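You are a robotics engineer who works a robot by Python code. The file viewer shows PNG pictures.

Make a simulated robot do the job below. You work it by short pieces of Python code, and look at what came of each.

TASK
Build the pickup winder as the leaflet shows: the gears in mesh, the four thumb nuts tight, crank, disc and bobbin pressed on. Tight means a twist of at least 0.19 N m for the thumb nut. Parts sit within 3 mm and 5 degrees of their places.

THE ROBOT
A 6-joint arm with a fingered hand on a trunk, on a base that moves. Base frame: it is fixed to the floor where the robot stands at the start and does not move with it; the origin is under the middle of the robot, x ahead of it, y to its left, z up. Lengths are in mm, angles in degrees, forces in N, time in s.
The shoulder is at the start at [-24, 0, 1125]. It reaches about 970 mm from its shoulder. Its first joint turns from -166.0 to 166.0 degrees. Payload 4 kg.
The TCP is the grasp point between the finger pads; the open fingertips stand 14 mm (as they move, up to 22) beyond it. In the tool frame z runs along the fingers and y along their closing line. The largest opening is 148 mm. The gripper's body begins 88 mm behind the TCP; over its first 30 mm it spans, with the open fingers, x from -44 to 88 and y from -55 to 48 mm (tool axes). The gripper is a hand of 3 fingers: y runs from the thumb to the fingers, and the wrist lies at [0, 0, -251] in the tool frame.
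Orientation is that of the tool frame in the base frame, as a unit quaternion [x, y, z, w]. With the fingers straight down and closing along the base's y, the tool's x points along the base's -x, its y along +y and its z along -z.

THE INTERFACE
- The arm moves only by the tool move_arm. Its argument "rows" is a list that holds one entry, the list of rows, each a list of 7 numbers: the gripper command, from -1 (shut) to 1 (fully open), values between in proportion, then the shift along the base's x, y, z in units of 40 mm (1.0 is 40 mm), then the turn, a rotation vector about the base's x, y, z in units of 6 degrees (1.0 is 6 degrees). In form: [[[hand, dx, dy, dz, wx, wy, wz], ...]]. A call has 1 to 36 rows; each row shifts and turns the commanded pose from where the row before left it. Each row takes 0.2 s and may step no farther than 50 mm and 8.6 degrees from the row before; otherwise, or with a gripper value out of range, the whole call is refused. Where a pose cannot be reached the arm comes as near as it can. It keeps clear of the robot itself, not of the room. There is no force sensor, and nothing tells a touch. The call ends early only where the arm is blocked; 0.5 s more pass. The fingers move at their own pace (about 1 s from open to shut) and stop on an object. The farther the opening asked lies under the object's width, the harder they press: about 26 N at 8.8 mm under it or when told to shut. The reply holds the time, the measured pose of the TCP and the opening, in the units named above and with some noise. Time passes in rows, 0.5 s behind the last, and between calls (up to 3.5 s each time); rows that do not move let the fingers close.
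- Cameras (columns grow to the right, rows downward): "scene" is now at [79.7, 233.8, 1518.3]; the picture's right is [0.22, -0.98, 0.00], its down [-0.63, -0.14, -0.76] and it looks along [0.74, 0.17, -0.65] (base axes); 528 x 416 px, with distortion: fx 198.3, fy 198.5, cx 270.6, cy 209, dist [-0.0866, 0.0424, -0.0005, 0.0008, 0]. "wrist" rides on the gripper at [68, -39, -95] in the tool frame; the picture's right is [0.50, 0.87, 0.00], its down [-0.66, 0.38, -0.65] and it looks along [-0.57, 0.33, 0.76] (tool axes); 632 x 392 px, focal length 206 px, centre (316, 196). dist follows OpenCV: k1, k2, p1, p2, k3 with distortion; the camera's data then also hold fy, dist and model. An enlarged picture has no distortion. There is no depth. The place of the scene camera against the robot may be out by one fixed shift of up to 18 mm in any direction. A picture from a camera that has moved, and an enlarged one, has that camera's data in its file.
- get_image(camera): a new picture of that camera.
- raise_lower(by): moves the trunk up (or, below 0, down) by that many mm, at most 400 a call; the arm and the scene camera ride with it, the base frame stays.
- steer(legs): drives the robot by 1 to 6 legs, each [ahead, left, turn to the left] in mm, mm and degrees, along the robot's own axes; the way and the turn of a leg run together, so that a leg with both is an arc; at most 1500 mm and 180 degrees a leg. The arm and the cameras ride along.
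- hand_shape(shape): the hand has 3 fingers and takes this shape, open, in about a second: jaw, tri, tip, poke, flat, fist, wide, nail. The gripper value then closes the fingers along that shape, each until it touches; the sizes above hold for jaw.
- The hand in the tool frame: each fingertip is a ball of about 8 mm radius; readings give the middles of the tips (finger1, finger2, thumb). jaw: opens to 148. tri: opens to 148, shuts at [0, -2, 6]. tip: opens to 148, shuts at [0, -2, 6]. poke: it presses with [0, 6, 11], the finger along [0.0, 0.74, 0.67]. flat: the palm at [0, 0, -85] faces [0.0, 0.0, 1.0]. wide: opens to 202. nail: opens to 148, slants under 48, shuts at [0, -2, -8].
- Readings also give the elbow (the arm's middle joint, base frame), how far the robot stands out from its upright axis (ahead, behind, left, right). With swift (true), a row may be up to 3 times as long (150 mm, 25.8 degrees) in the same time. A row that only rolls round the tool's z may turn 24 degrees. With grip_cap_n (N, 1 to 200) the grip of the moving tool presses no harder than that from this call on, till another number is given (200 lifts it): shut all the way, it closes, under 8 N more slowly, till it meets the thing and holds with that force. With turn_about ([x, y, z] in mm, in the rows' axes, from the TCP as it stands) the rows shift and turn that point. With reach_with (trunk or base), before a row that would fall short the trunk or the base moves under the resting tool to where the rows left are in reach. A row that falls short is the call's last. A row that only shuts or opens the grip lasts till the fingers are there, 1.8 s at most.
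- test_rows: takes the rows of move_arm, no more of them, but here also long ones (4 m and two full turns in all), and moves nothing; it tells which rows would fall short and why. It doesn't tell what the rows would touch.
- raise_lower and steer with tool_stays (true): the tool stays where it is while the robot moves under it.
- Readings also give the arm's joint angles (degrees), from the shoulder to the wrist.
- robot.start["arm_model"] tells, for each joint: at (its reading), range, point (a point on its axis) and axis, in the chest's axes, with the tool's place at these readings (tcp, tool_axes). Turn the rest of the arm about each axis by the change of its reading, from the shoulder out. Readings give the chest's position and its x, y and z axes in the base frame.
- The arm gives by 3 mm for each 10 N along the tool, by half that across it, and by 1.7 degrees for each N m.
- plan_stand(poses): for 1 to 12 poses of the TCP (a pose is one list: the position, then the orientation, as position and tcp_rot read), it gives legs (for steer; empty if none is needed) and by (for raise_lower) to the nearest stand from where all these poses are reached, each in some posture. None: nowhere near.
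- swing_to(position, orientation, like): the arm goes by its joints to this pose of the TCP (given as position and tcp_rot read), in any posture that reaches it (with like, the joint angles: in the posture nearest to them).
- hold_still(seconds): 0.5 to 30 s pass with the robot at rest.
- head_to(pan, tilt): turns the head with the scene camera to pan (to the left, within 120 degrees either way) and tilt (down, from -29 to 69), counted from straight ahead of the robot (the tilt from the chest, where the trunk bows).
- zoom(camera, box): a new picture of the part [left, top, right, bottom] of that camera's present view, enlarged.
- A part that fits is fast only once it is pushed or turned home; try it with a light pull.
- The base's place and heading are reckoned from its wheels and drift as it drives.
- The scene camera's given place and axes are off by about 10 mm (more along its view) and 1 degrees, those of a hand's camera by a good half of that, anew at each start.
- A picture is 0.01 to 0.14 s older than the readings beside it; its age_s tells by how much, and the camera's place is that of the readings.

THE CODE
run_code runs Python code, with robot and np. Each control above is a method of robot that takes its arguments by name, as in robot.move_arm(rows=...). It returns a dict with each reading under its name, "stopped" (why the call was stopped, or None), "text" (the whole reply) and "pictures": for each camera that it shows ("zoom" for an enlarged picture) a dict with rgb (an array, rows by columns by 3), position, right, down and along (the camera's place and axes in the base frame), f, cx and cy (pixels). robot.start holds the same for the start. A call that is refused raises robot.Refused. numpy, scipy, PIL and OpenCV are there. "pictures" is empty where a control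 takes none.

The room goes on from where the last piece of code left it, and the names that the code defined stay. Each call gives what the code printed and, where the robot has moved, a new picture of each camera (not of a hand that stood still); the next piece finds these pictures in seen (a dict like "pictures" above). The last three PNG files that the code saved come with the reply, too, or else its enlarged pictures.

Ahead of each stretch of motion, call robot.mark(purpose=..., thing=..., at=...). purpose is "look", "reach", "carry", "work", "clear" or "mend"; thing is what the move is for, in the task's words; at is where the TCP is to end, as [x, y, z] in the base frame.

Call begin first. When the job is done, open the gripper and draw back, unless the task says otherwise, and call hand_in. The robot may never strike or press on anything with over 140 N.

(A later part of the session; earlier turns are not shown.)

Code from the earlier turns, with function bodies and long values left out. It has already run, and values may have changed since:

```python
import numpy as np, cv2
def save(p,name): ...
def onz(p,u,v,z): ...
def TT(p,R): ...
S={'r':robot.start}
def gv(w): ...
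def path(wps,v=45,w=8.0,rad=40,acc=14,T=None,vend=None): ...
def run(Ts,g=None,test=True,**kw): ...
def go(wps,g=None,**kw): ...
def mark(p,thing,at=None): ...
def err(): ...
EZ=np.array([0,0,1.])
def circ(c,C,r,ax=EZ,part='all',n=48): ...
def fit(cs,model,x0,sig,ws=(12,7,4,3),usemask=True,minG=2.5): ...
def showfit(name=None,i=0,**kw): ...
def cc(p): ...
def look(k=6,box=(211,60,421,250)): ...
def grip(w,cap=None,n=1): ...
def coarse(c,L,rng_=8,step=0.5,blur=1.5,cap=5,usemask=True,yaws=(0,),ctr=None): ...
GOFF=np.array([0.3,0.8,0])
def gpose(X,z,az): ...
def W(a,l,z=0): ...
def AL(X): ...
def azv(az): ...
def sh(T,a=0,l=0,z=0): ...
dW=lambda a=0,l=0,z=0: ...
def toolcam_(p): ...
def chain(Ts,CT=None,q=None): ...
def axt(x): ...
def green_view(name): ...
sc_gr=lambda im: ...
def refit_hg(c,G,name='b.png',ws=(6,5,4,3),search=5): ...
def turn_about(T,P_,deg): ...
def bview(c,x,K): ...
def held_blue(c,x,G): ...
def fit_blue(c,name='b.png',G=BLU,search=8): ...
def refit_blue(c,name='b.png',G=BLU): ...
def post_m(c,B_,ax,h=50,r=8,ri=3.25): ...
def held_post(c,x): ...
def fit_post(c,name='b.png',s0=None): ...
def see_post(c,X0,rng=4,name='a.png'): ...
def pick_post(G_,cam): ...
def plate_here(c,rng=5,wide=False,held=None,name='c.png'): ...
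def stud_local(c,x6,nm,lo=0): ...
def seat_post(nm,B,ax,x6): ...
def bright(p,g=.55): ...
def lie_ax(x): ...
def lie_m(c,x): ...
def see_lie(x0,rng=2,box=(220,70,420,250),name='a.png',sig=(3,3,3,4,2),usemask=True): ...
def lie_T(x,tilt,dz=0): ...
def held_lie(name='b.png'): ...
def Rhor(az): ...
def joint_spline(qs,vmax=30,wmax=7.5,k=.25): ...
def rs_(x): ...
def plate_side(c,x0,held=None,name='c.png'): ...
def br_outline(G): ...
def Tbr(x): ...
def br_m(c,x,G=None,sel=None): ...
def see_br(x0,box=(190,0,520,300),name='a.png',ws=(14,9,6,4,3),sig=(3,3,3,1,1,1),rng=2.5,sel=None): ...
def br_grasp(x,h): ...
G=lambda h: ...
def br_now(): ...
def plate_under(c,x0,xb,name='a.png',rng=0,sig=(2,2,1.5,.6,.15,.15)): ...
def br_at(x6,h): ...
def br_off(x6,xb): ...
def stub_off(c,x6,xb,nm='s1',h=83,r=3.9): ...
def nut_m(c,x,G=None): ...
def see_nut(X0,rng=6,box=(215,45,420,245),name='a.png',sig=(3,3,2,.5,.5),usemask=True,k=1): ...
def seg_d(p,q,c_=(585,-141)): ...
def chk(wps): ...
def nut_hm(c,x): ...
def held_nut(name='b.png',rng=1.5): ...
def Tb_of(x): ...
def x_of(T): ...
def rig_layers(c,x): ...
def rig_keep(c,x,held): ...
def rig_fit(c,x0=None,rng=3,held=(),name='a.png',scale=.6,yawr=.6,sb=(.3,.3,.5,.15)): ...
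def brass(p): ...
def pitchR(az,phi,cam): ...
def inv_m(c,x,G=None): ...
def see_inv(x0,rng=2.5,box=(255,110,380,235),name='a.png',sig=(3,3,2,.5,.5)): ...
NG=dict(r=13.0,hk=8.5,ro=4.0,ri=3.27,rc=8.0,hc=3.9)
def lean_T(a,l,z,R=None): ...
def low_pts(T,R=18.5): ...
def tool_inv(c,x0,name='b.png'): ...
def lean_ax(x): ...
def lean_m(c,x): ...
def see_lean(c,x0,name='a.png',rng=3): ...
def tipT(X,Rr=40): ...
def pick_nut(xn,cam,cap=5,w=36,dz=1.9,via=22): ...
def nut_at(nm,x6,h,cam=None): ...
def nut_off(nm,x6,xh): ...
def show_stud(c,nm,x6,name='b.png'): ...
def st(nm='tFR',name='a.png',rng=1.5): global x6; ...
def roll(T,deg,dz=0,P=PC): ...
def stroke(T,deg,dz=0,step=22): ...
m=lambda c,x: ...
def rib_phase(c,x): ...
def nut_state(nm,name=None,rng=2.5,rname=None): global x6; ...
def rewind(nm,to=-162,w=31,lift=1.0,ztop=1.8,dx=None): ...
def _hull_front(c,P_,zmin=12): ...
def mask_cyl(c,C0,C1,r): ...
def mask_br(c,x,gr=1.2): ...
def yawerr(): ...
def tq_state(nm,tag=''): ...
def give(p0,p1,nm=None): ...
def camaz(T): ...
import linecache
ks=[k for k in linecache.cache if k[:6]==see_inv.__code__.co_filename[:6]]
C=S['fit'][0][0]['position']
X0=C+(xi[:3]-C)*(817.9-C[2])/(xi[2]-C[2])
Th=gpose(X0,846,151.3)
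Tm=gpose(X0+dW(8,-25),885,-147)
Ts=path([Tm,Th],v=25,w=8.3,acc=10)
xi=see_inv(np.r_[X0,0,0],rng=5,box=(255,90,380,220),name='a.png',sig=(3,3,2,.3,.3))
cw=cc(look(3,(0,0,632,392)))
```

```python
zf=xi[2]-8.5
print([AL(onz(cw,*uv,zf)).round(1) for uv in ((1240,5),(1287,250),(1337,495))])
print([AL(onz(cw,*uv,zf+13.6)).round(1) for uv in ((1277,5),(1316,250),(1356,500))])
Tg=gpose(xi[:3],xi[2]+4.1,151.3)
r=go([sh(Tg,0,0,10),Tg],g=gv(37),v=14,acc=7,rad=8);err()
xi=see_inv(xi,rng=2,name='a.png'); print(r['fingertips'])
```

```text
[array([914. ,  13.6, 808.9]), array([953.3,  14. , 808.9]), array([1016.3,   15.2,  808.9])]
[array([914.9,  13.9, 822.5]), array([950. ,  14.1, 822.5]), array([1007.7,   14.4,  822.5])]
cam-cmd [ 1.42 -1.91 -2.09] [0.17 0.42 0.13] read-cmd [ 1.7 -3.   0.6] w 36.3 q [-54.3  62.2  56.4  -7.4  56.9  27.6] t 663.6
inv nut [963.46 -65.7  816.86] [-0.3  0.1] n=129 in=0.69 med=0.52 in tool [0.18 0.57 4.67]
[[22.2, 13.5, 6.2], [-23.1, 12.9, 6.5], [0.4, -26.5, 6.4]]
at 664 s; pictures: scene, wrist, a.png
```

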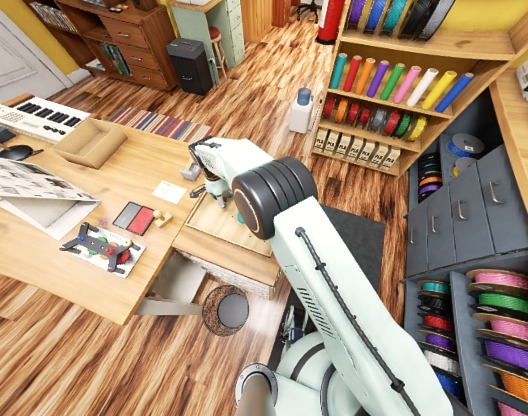

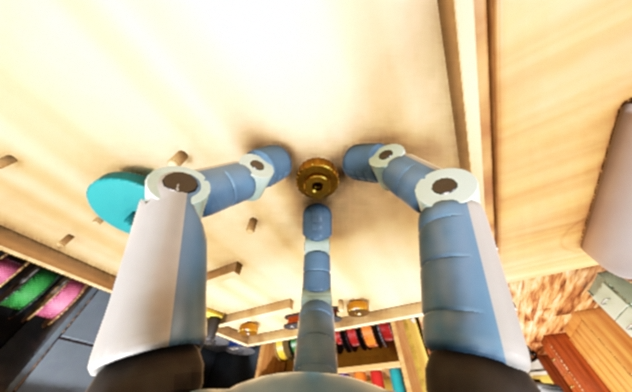

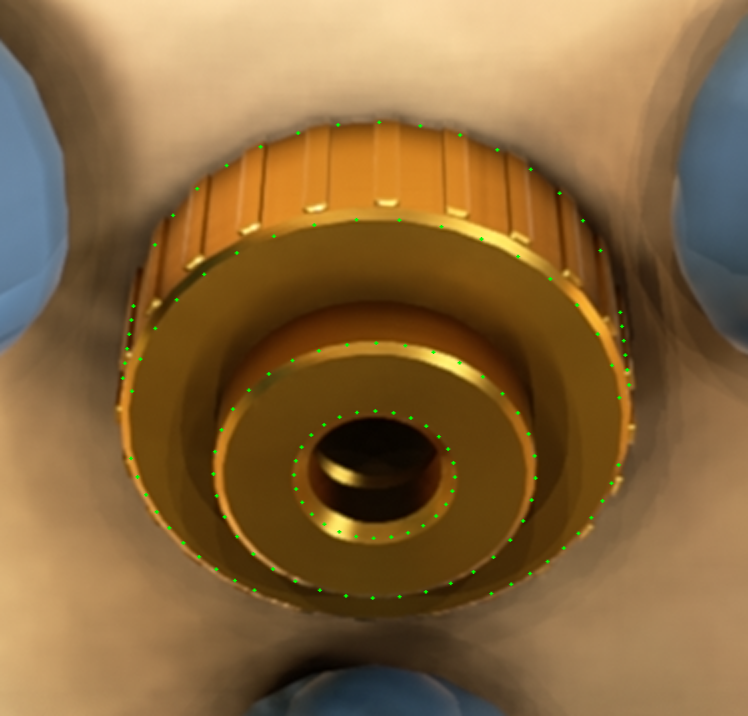

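```python
def tool_inv(c,x0,name='b.png'):
    ct=toolcam_(c);ct['fm']=np.zeros(ct['rgb'].shape[:2],np.uint8)
    def m(c,x):
        ax=axt(x);C=np.array(x[:3]);Cc=C+ax*NG['hc']
        return [circ(c,C,NG['r']-.55,ax,(-35,35),24),circ(c,C-ax*NG['hk'],NG['r']-.2,ax,(-33,33),24),circ(c,Cc,NG['ro'],ax,'all',28),circ(c,Cc,NG['rc'],ax,'all',36),circ(c,C-ax*.15,NG['r']-.25,ax,(100,140),12),circ(c,C-ax*.15,NG['r']-.25,ax,(220,260),12)]
    x=fit(ct,m,x0,[1,1,1,4,4],ws=(8,6,4,3),usemask=False,minG=1);print('inv in tool',x.round(2),S['q'])
    if name:showfit(name,k=2,pad=60)
    return x
Tg=sh(Tg,0,0,-.6)
r=run([Tg,Tg,Tg],[gv(28),gv(22),gv(18)],grip_cap_n=5);print(r['width'],r['fingertips'],r['time_s'])
xt=tool_inv(cc(look(6,(265,130,370,225))),[.3,.6,4,0,0],'a.png')
r=run([sh(Tg,0,0,3),sh(Tg,0,0,7),sh(Tg,0,0,10)]);print(r['width'],r['fingertips'])
xt=tool_inv(cc(look(6,(265,130,370,225))),xt,'b.png')
```

```text
28.6 [[15.3, 9.3, 4.2], [-16.7, 9.5, 3.3], [-0.3, -19.5, 3.1]] 665.2
inv in tool [ 0.85 -0.56  2.75  0.25 -4.6 ] n=82 in=0.48 med=1.05
22.9 [[12.9, 7.8, 3.9], [-13.9, 7.2, 5.2], [-0.2, -18.4, 5.0]]
inv in tool [ 1.24 -1.01  2.42  1.42 -0.83] n=89 in=0.62 med=0.71
at 666 s; pictures: scene, wrist, a.png, b.png
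```

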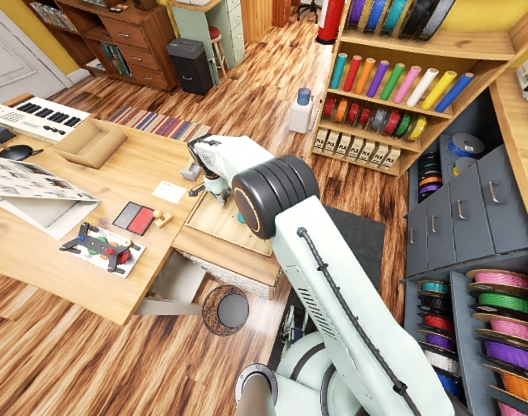

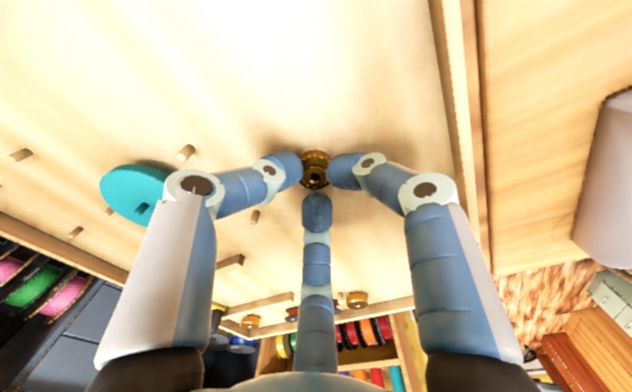

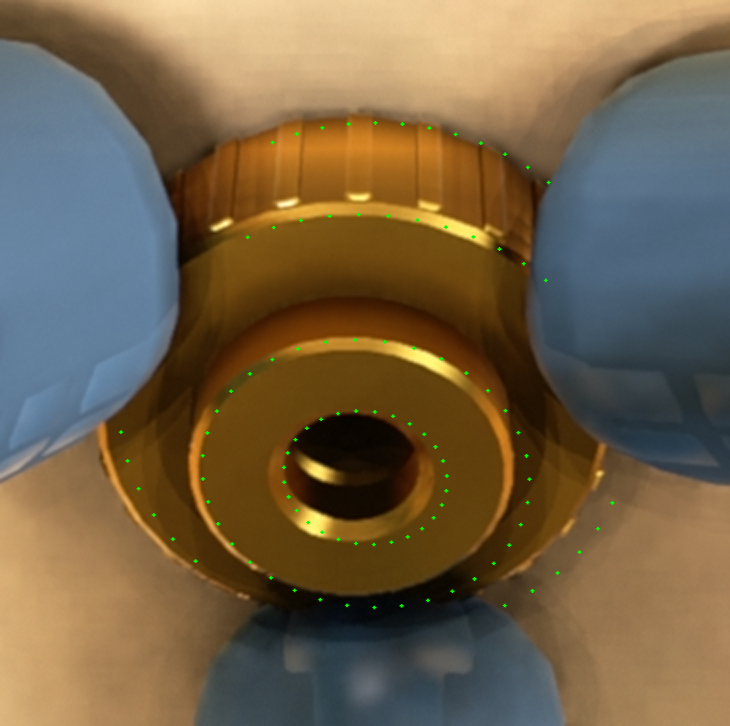

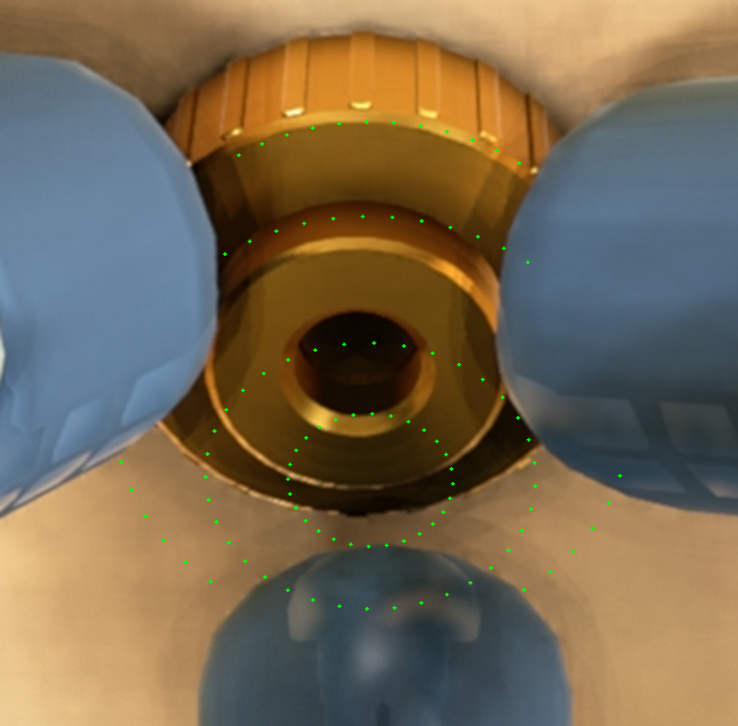

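```python
xi=see_inv(xi,rng=2,box=(255,100,380,225),name='a.png')
Tg=gpose(xi[:3],821.8,151.3)
r=run([sh(Tg,0,0,9),sh(Tg,0,0,6),sh(Tg,0,0,2),Tg],[gv(28),gv(32),gv(32),gv(32)]);print(r['width'],r['fingertips'])
xi=see_inv(xi,rng=2,name=None)
r=grip(None,4.5)
c=cc(look(6,(265,130,370,225)));save(c,'b.png')
```

```text
inv nut [962.04 -66.87 817.65] [0.  0.1] n=75 in=0.65 med=0.49 in tool [-0.08 -1.25 13.29]
31.3 [[20.5, 12.1, 5.9], [-20.4, 12.9, 5.0], [-0.3, -24.1, 5.5]]
inv nut [961.87 -66.7  816.7 ] [-0.1 -0.1] n=125 in=0.70 med=0.53 in tool [0.53 0.74 5.1 ]
w 20.9 [[15.9, 10.0, 6.5], [-16.6, 9.4, 5.6], [0.5, -17.7, 6.5]] t 668.4
at 668 s; pictures: scene, wrist, a.png, b.png
```

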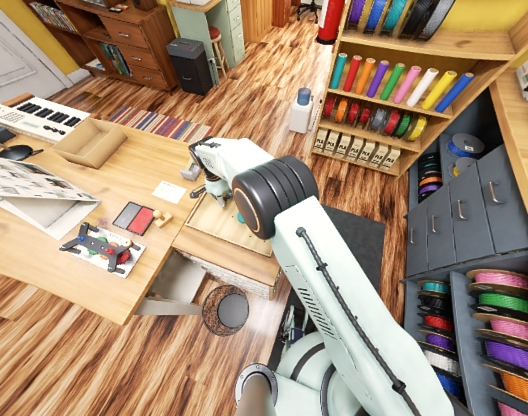

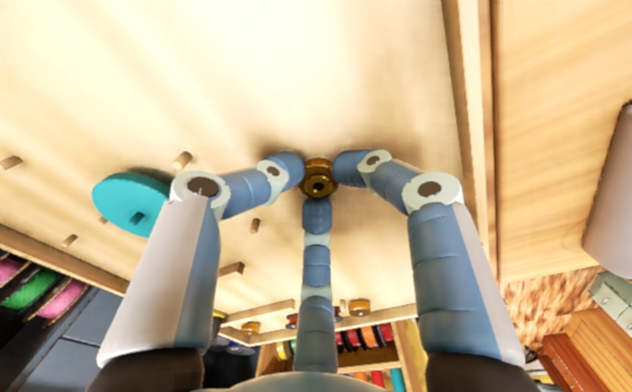

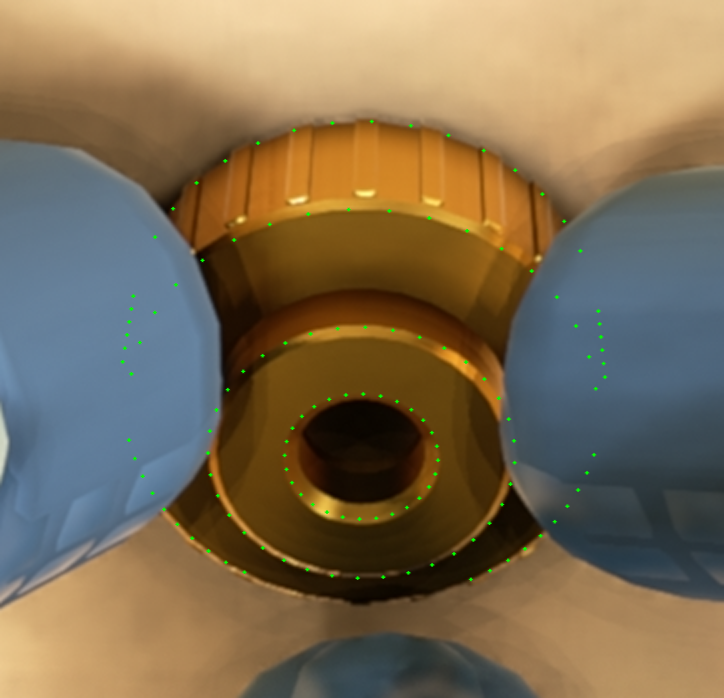

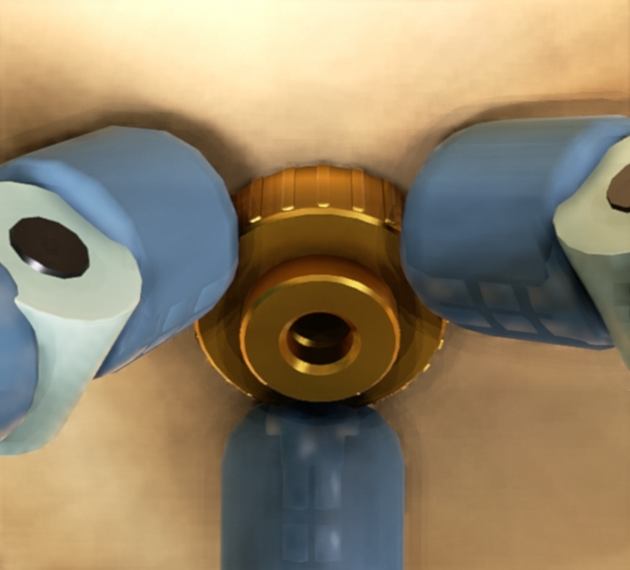

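```python
def tool_inv2(c,x0,name='b.png',rng=1.5):
    ct=toolcam_(c);ct['fm']=np.zeros(ct['rgb'].shape[:2],np.uint8);best=None
    def m(c,x):
        ax=axt(x);C=np.array(x[:3]);Cc=C+ax*NG['hc']
        return [circ(c,C,NG['r']-.55,ax,(-35,35),24),circ(c,C-ax*NG['hk'],NG['r']-.2,ax,(-33,33),24),circ(c,Cc,NG['ro'],ax,'all',28),circ(c,Cc,NG['rc'],ax,'all',36),circ(c,C-ax*.15,NG['r']-.25,ax,(100,140),12),circ(c,C-ax*.15,NG['r']-.25,ax,(220,260),12)]
    for dz in (-1.5,-.5,.5,1.5,2.5):
        xx=np.array(x0,float)+[0,0,dz,0,0];s,d,_=coarse(ct,m(ct,xx),rng,.2,blur=1.2,usemask=False);s-=.05*np.linalg.norm(d)
        if best is None or s>best[0]:best=(s,xx+np.r_[d,0,0])
    x=fit(ct,m,best[1],[1,1,1,4,4],ws=(6,4,3),usemask=False,minG=1);print('inv in tool',x.round(2),S['q'])
    if name:showfit(name,k=2,pad=60)
    return x
xt0=tool_inv2(c,[.5,.7,5,0,0],None)
r=run([sh(Tg,0,0,4),sh(Tg,0,0,10)]);print(r['width'],r['fingertips'])
xt=tool_inv2(cc(look(6,(265,130,370,225))),xt0,'b.png')
```

```text
inv in tool [0.22 1.2  5.14 0.01 0.05] n=100 in=0.71 med=0.50
21.8 [[15.9, 10.0, 6.5], [-15.9, 10.4, 5.0], [0.0, -16.7, 4.0]]
inv in tool [ 0.4   1.37  5.24 -0.21  2.56] n=100 in=0.71 med=0.44
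at 669 s; pictures: scene, wrist, b.png
```

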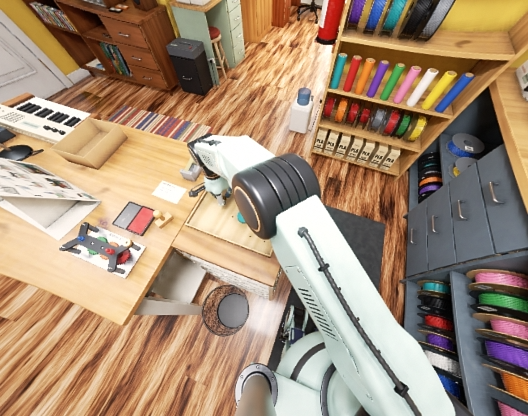

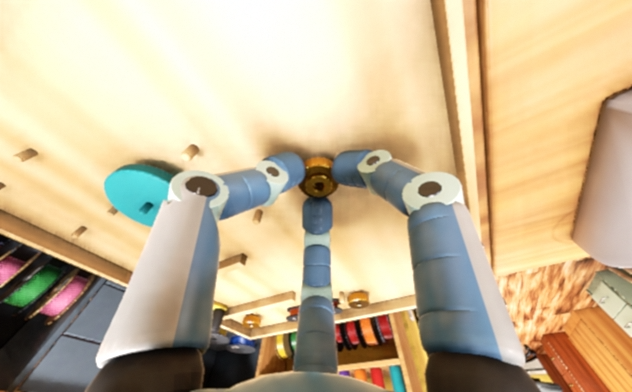

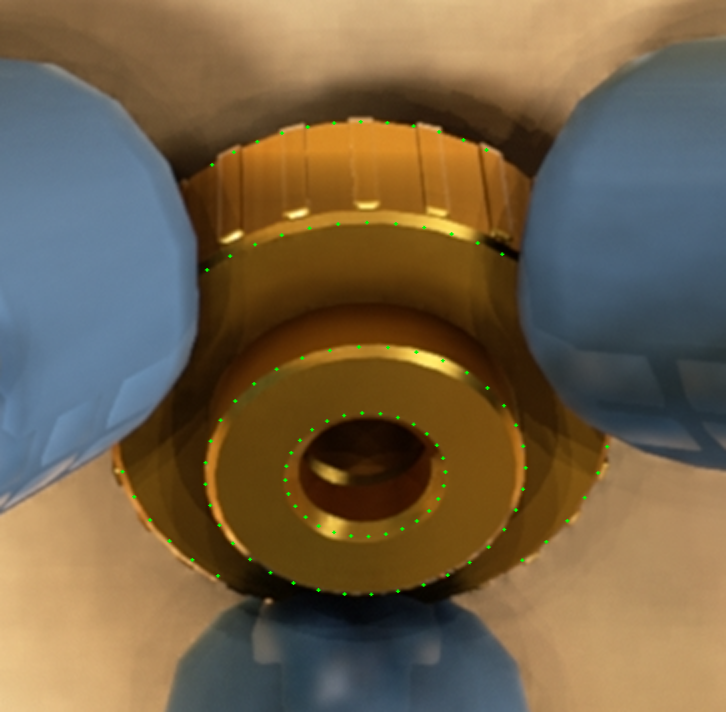

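```python
PF=np.array([.4,1.3,13.7]);AF=938
T1=lean_T(AF,5,829)
Ts=path([lean_T(950,-35,836,pitchR(91.3,22,151.3)),T1],v=12,w=4.5,acc=3,rad=30);Q=chain(Ts);print(len(Ts),Q[-1].round(0),[round(low_pts(t)) for t in Ts])
mark('mend','thumb nut',lean_T(AF,11.5,819.6)[:3,3])
r=run(Ts);err();print(r['width'],r['fingertips'])
cL=cc(look(6,(215,60,420,260)));save(cL,'a.png');xt=tool_inv2(cL,xt,'b.png')
```

```text
15 [-48.  55.  90. 110.  30. -87.   0.] [11, 13, 15, 17, 19, 20, 20, 20, 18, 16, 14, 13, 11, 10, 10]
cam-cmd [ 2.31 -0.36 -0.22] [ 0.36  0.3  -0.01] read-cmd [ 1.6 -1.7  1.9] w 0.0 q [-47.2  54.5  90.7 110.7  30.6 -87.9] t 672.7
0.0 [[6.9, 3.2, 7.0], [-5.6, 4.8, 7.0], [-0.1, -6.1, 6.5]]
inv in tool [0.7  2.84 3.53 0.1  2.22] n=64 in=0.70 med=0.55
at 673 s; pictures: scene, wrist, a.png, b.png
```

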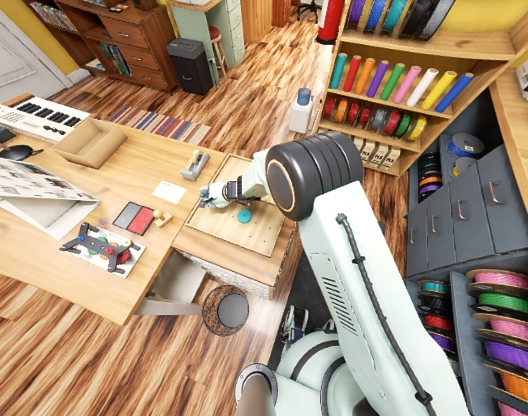

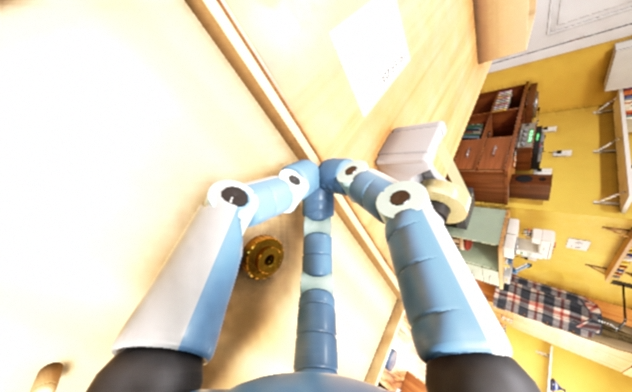

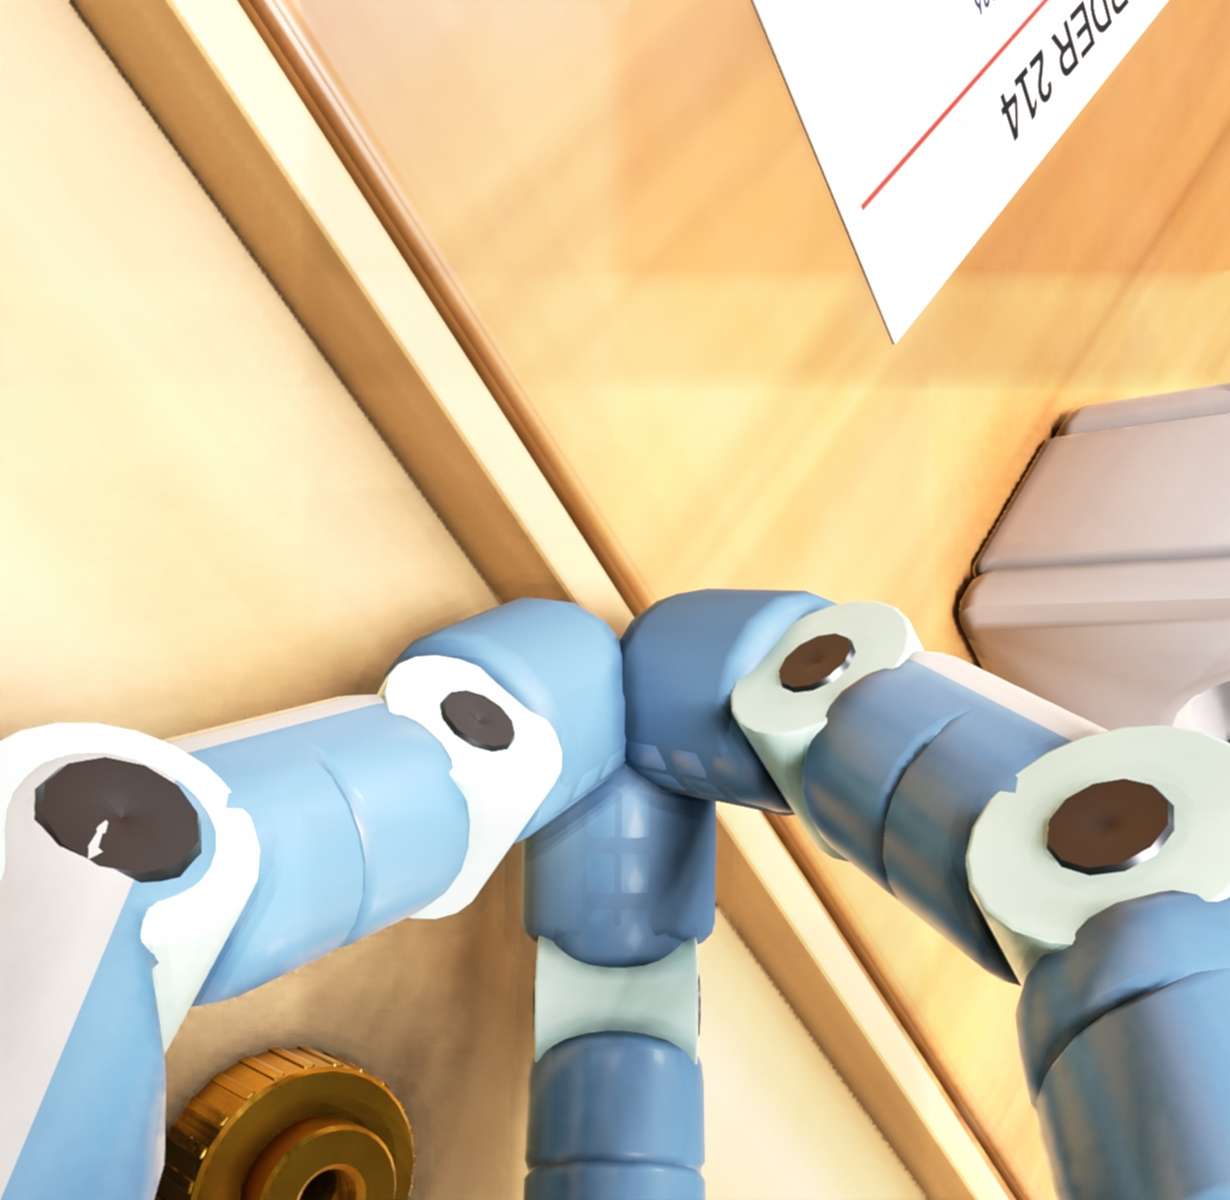

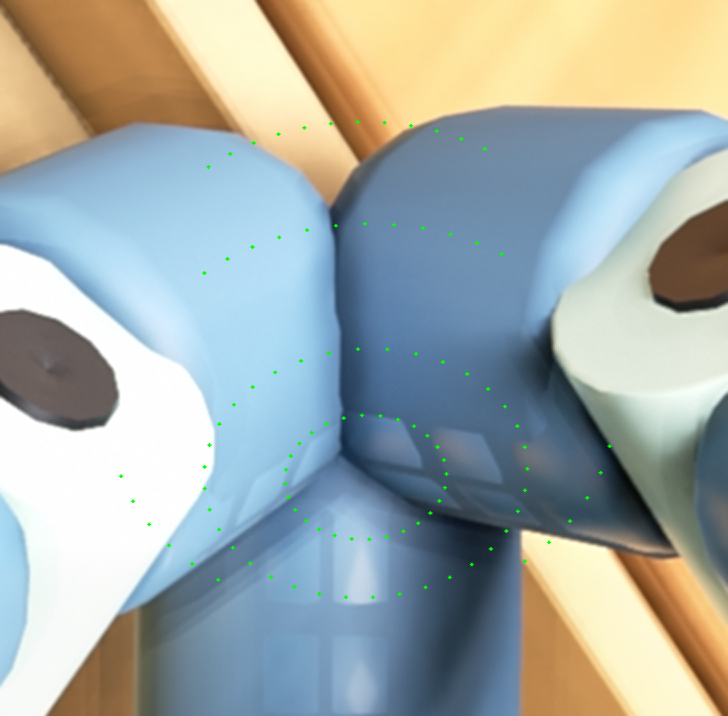

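```python
c=cc(look(6,(215,205,320,305)));X0=onz(c,(268-215)*6,(259-205)*6,821.3)-EZ*4;print(AL(X0))
xi=see_inv(np.r_[X0,0,0],rng=4,box=(215,205,320,305),name='a.png',sig=(3,3,2,.3,.3))
print([AL(onz(cL,*uv,808.7)).round(1) for uv in ((72,2),(300,313),(480,575),(720,908),(900,1165))])
print([AL(onz(cL,*uv,822.3)).round(1) for uv in ((140,2),(350,280),(550,570),(765,880),(970,1185))])
```

```text
[951.982 -53.219 817.3  ]
inv nut [954.74 -53.16 816.07] [-0.3  0.4] n=125 in=0.74 med=0.45 in tool [-47.45  -8.16 -24.39]
[array([861.8,  10.6, 808.7]), array([892.6,  11.3, 808.7]), array([926.2,  10.7, 808.7]), array([988. ,  11.3, 808.7]), array([1059.1,   11. ,  808.7])]
[array([865.5,   7.7, 822.3]), array([891.1,   9.6, 822.3]), array([925.7,  10.2, 822.3]), array([978.8,  11.3, 822.3]), array([1058.6,   11.8,  822.3])]
at 673 s; pictures: a.png
```

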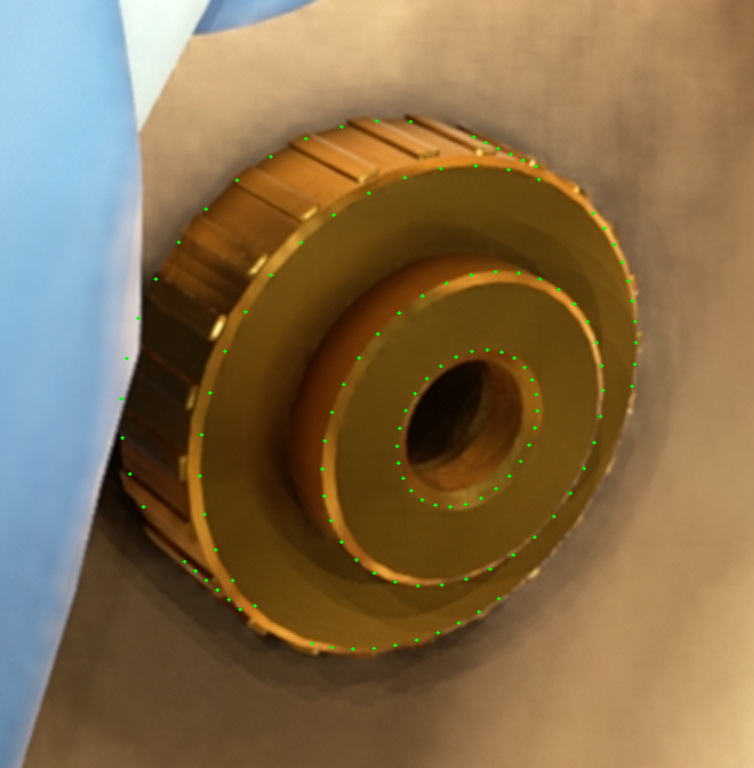

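```python
X0=xi[:3]+dW(0,1.5)+EZ*.7
Tg=gpose(X0,X0[2]+4.6,151.3); mark('mend','thumb nut',Tg[:3,3])
Tm=TT(W(946,-25,846),pitchR(91.3,27,151.3))
Ts=path([Tm,sh(Tg,0,0,17)],v=16,w=7.5,acc=6,rad=20);print(len(Ts),[round(low_pts(t,24)) for t in Ts])
r=run(Ts,gv(34));err()
xi=see_inv(np.r_[X0,0,0],rng=4,box=(255,100,380,225),name='a.png',sig=(3,3,2,.3,.3))
```

```text
9 [9, 11, 15, 17, 18, 18, 17, 17, 17]
cam-cmd [ 1.57 -2.46 -0.37] [0.31 0.17 0.08] read-cmd [ 2.2 -2.5  0.5] w 34.6 q [-55.9  61.8  54.5  -7.5  59.2  29.1] t 674.9
inv nut [955.33 -51.08 816.35] [0.  0.2] n=126 in=0.71 med=0.40 in tool [ 0.49  1.61 22.02]
at 675 s; pictures: scene, wrist, a.png
```

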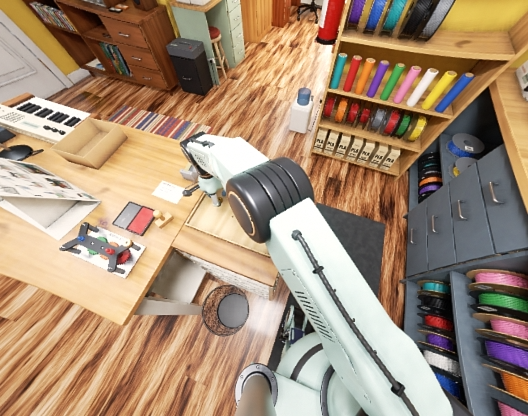

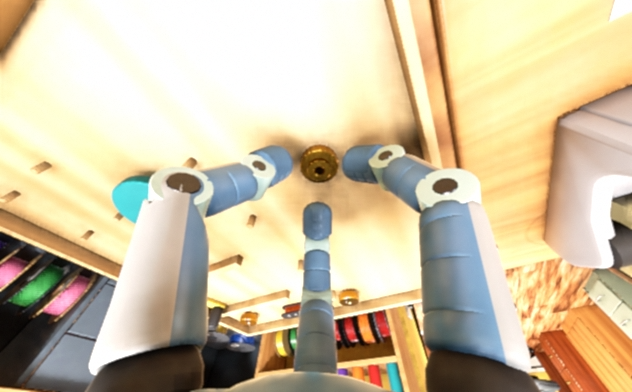

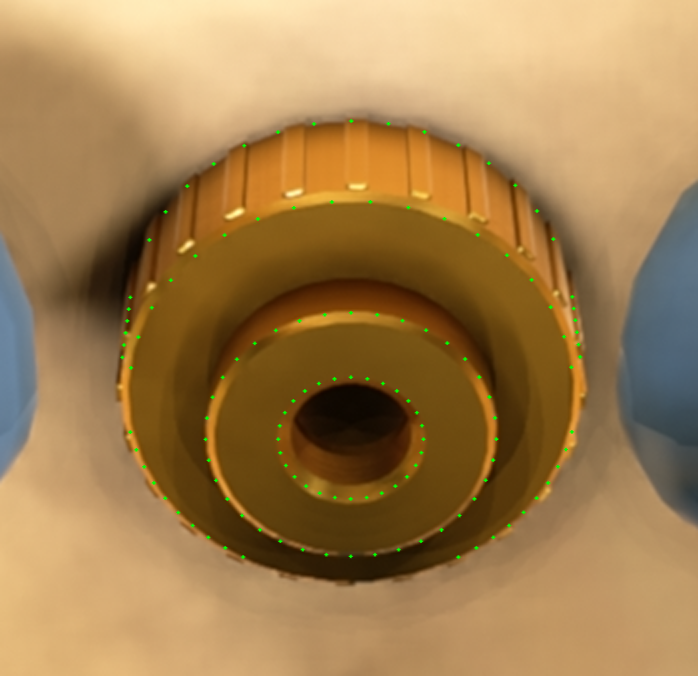

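```python
Tg=gpose(xi[:3],xi[2]+4.35,151.3)
r=run([sh(Tg,0,0,11),sh(Tg,0,0,4),Tg],gv(28));print(r['width'],r['fingertips'])
xi=see_inv(xi,rng=2,name=None)
r=grip(None,4)
xt=tool_inv2(cc(look(6,(265,130,370,225))),[.4,1,4,0,0],'b.png')
```

```text
28.0 [[18.2, 10.2, 4.9], [-16.9, 10.0, 4.6], [-0.3, -19.8, 5.1]]
inv nut [954.76 -51.14 817.01] [-0.   0.3] n=88 in=0.73 med=0.58 in tool [0.55 0.29 3.68]
w 19.3 [[16.6, 9.7, 5.7], [-17.6, 10.0, 6.2], [0.1, -18.2, 5.8]] t 676.6
inv in tool [0.41 0.86 4.77 0.2  0.41] n=100 in=0.74 med=0.46
at 677 s; pictures: scene, wrist, b.png
```

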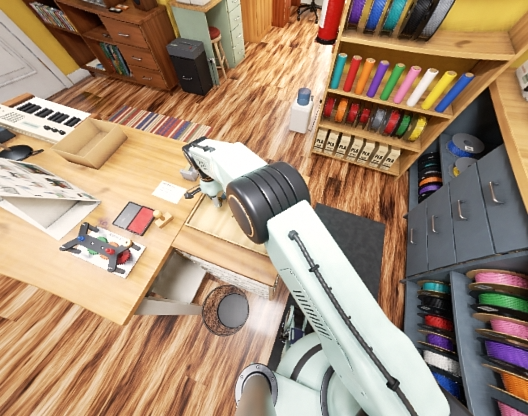

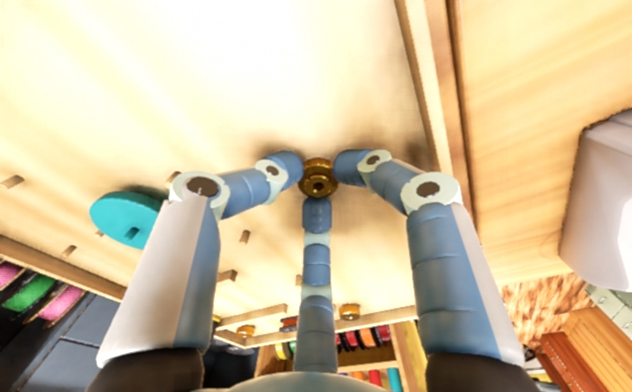

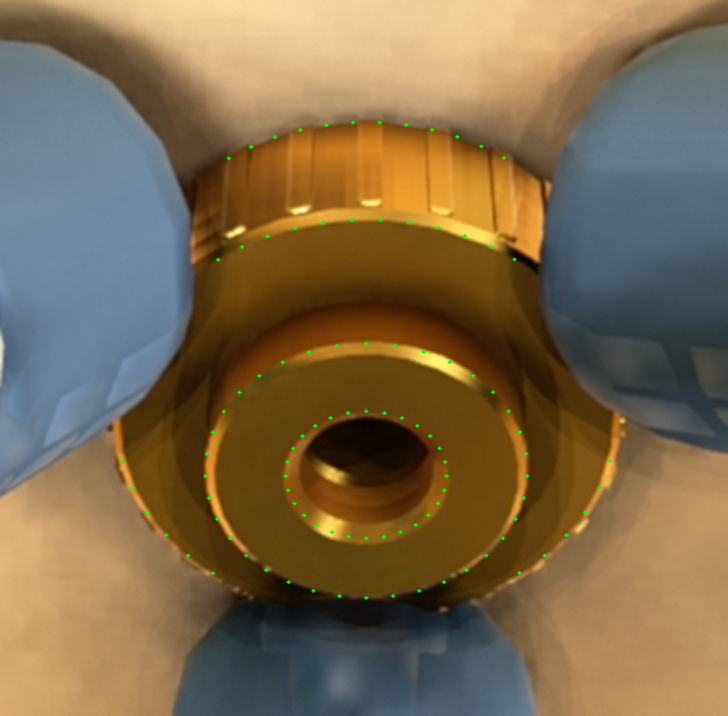

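```python
PFo=np.array([xt[0]-11.26,xt[1]-6.5,xt[2]+8.5+.2]);F0=AL((S['cmd']@np.r_[PFo,1])[:3]);print(F0)
F1=np.array([948,1.3,808.5])
ss=np.array([.04,.14,.27,.41,.55,.69,.82,.92,.98,1.]);Ts=[]
for s in ss:
    R=pitchR(91.3,52*min(1,s*1.04),151.3);F=F0+(F1-F0)*s;F[2]+=2.2*np.sin(np.pi*min(1,s**.6))
    Ts.append(TT(W(*F)-R@PFo,R))
print([round(low_pts(t),1) for t in Ts]);T2=Ts[-1]
mark('mend','thumb nut',T2[:3,3]);r=run(Ts);err();print(r['width'],r['fingertips'])
cL=cc(look(6,(235,90,400,250)));save(cL,'a.png');xt=tool_inv2(cL,xt,'b.png')
```

```text
[955.614 -63.957 807.225]
[np.float64(0.1), np.float64(1.3), np.float64(2.0), np.float64(2.2), np.float64(2.0), np.float64(1.4), np.float64(0.7), np.float64(0.1), np.float64(-0.2), np.float64(-0.3)]
cam-cmd [ 1.98 -0.84 -1.5 ] [ 0.26  0.01 -0.08] read-cmd [ 0.6 -1.2  0.3] w 20.7 q [-46.7  56.7  87.5 108.2  30.4 -85.9] t 679.1
20.7 [[15.6, 9.9, 6.5], [-15.9, 9.3, 5.0], [-0.5, -17.2, 6.1]]
inv in tool [0.44 0.76 4.87 0.75 0.82] n=100 in=0.72 med=0.51
at 679 s; pictures: scene, wrist, a.png, b.png
```

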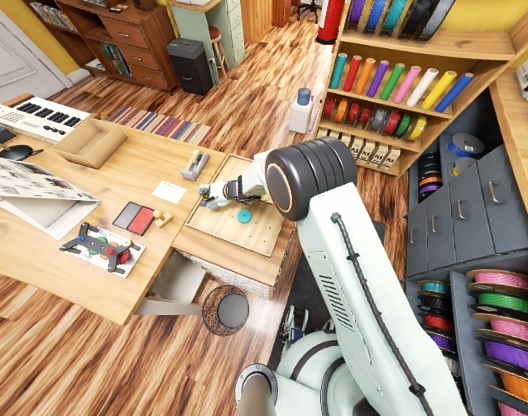

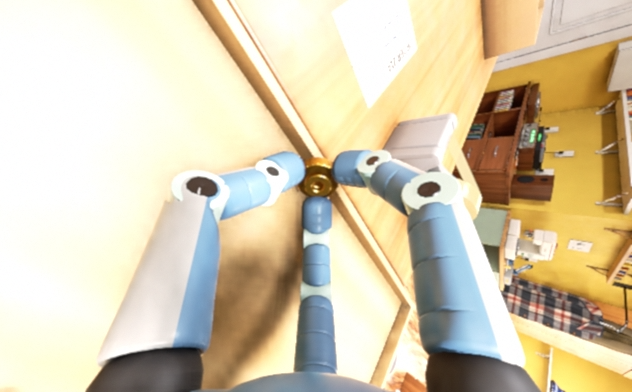

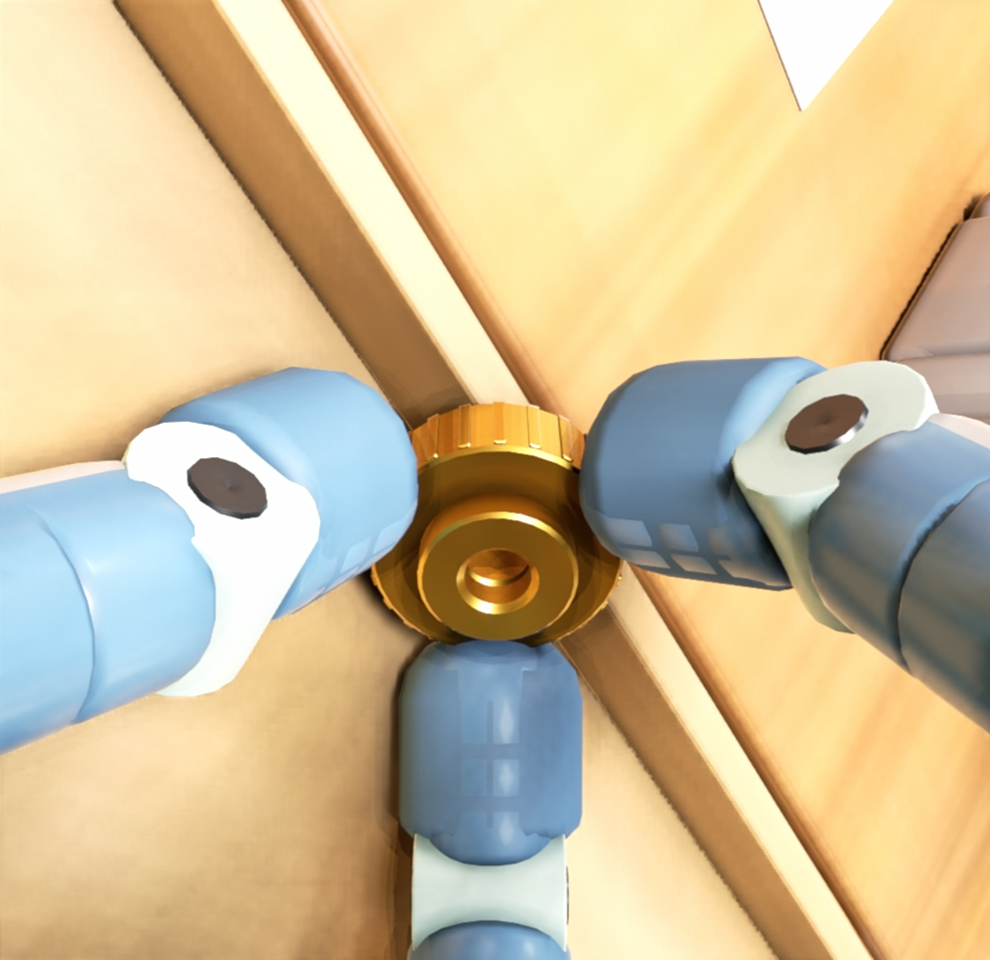

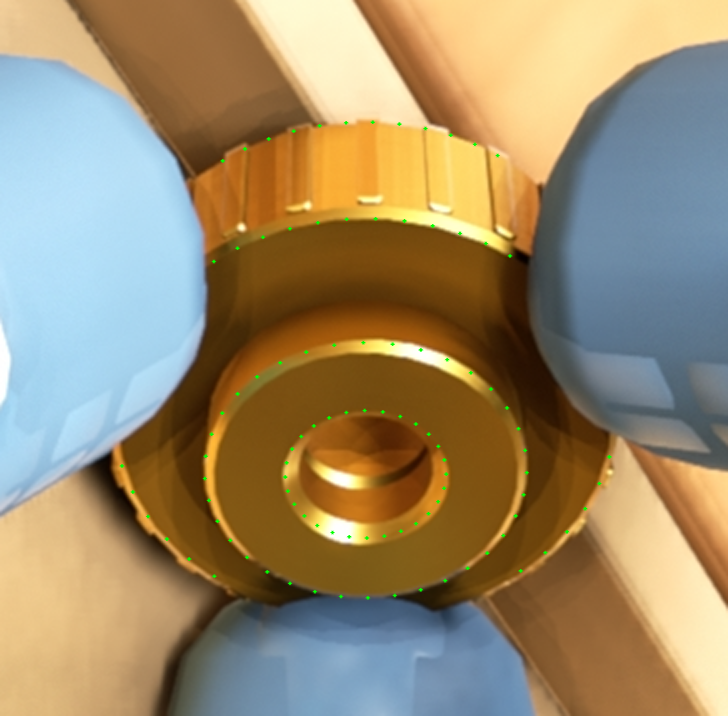

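```python
for zf in (806.7,807.7,808.7):
    print(zf,[AL(onz(cL,*uv,zf))[:2].round(1) for uv in ((113,3),(335,325),(590,695),(775,955))],[AL(onz(cL,*uv,zf+13.6))[:2].round(1) for uv in ((203,3),(470,400),(617,620),(850,955))])
PFo=np.array([xt[0]-11.26,xt[1]-6.5,xt[2]+8.5]);print(AL((S['cmd']@np.r_[PFo,1])[:3]))
```

```text
806.7 [array([889.8,  12.8]), array([925.3,  12.8]), array([985.3,  12.9]), array([1051. ,   13.8])] [array([893. ,  11.6]), array([935.9,  12.7]), array([969.5,  13.4]), array([1047.7,   16.5])]
807.7 [array([889.7,  12.2]), array([924.9,  12.2]), array([984.4,  12.3]), array([1049.5,   13.2])] [array([892.9,  11. ]), array([935.4,  12. ]), array([968.6,  12.7]), array([1046. ,   15.8])]
808.7 [array([889.7,  11.6]), array([924.5,  11.6]), array([983.5,  11.6]), array([1048. ,   12.6])] [array([892.8,  10.3]), array([934.8,  11.3]), array([967.7,  12. ]), array([1044.3,   15. ])]
[947.905   1.199 808.545]
at 679 s; pictures: none, as the robot has not moved
```

```python
r=run([T2,sh(T2,0,0,.8),sh(T2,0,0,1.6)],[gv(23),gv(29),gv(35)]);print(r['fingertips'])
Tb=sh(T2,0,-16,16);r=go([Tb],v=8,acc=3)
c2=cc(look(6,(235,70,400,230)))
C0=(T2@[xt[0],xt[1],xt[2],1])[:3];xl,FOOT,TOP=see_lean(c2,[*(C0-EZ*.7),50,91.3])
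```

```text
[[21.3, 13.3, 6.4], [-21.6, 12.0, 5.9], [-0.1, -25.8, 4.4]]
leaning [54.9 90.3] n=117 in=0.66 med=0.65 foot [947.7   1.  808.8] top [947.6  15.9 830.1]
at 682 s; pictures: scene, wrist, a.png
```

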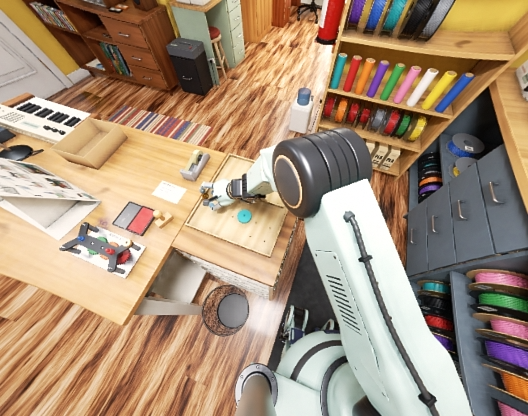

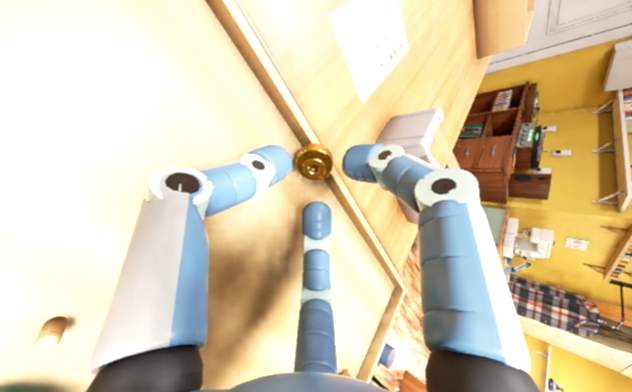

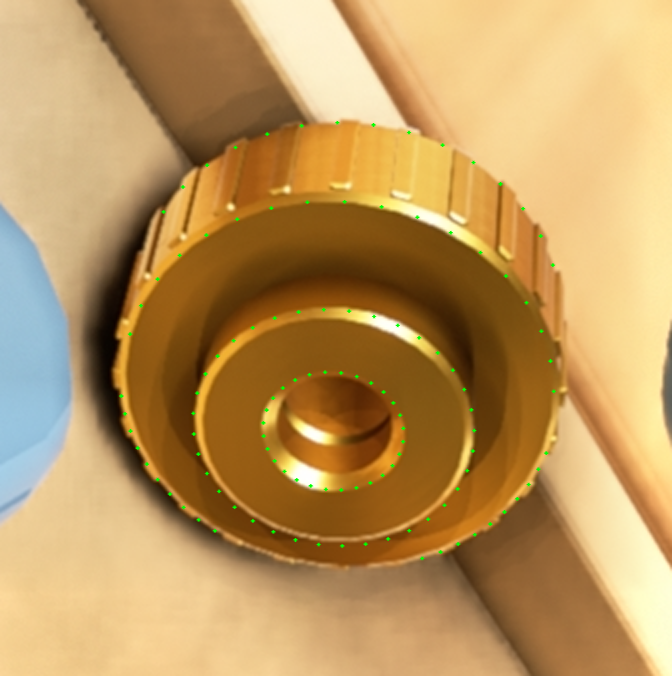

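```python
el=azv(91.3);Tp=tipT(TOP+el*11+EZ*14)
Ts=path([TT(S['cmd'][:3,3]+EZ*21+el*0,pitchR(91.3,35,151.3)),Tp],v=14,w=6,acc=5,rad=10);Q=chain(Ts);print(len(Ts),Q[-1].round(0),[round(low_pts(t,40)) for t in Ts])
mark('mend','thumb nut',Tp[:3,3])
r=run(Ts,list(np.interp(np.arange(len(Ts)),[1,5],[gv(35),gv(64)])));err();print(r['fingertips'])
c3=cc(look(6,(270,90,430,230)));xl,FOOT,TOP=see_lean(c3,np.r_[xl[:3]+dW(0,1.5),51,91],'b.png')
```

```text
11 [-58.  70.  36.  -7.  70.  30.   0.] [10, 16, 24, 28, 29, 30, 29, 29, 29, 28, 28]
cam-cmd [ 2.02 -1.37 -1.61] [0.13 0.48 0.15] read-cmd [ 1.1 -4.6 -1.1] w 62.8 q [-58.   68.8  38.4  -6.9  68.6  29.8] t 684.4
[[34.5, 19.4, 5.9], [-35.3, 20.2, 6.1], [-0.1, -40.2, 5.5]]
leaning [55.6 90.1] n=108 in=0.67 med=0.54 foot [947.6   4.1 810.5] top [947.6  18.7 831.9]
at 684 s; pictures: scene, wrist, b.png
```

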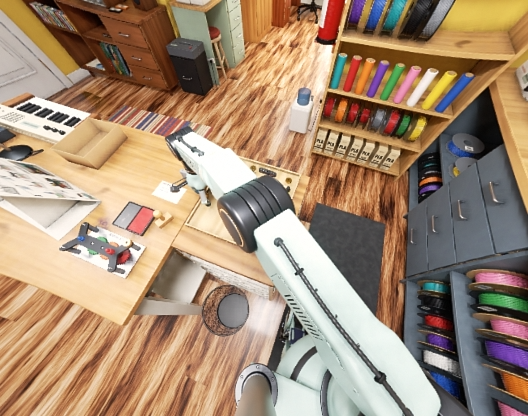

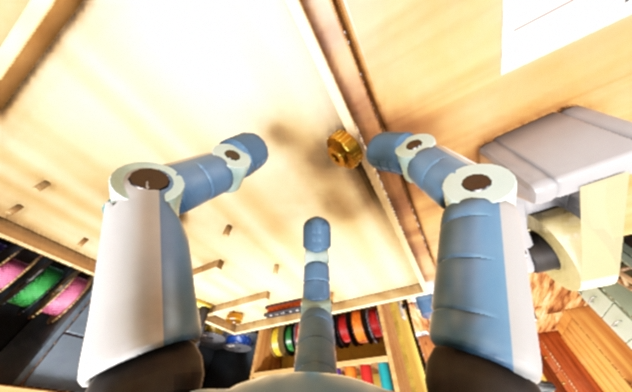

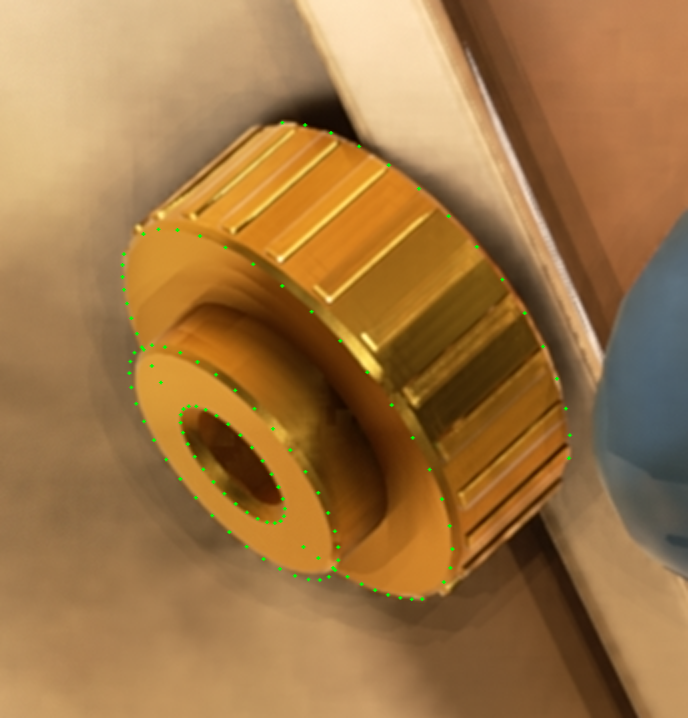

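```python
F_=FOOT.copy();F_[2]=809.8;F_+=dW(.5,-.3);pts=[F_+el*26+EZ*20]
for th in (55,62,70,78,86):pts.append(F_+el*(26*np.cos(np.radians(th))+6.3)+EZ*(26*np.sin(np.radians(th))-1.5))
for th in (74,81,88,95,102,108):pts.append(F_+el*(-8.5+27.4*np.cos(np.radians(th))+6.3)+EZ*(27.4*np.sin(np.radians(th))-1.2))
Ts=path([tipT(pts[0],39.7)],v=6,acc=3,vend=2)+[tipT(p_,39.7) for p_ in pts[1:]]
mark('mend','thumb nut',Ts[-1][:3,3]);r=run(Ts);err()
c4=cc(look(6,(235,80,420,240)));save(c4,'a.png')
```

```text
cam-cmd [ 1.19 -1.54 -0.42] [0.25 0.43 0.07] read-cmd [ 1.3 -2.9 -0.4] w 62.8 q [-56.4  62.2  53.3  -7.2  60.   29.2] t 687.4
at 687 s; pictures: scene, wrist, a.png
```

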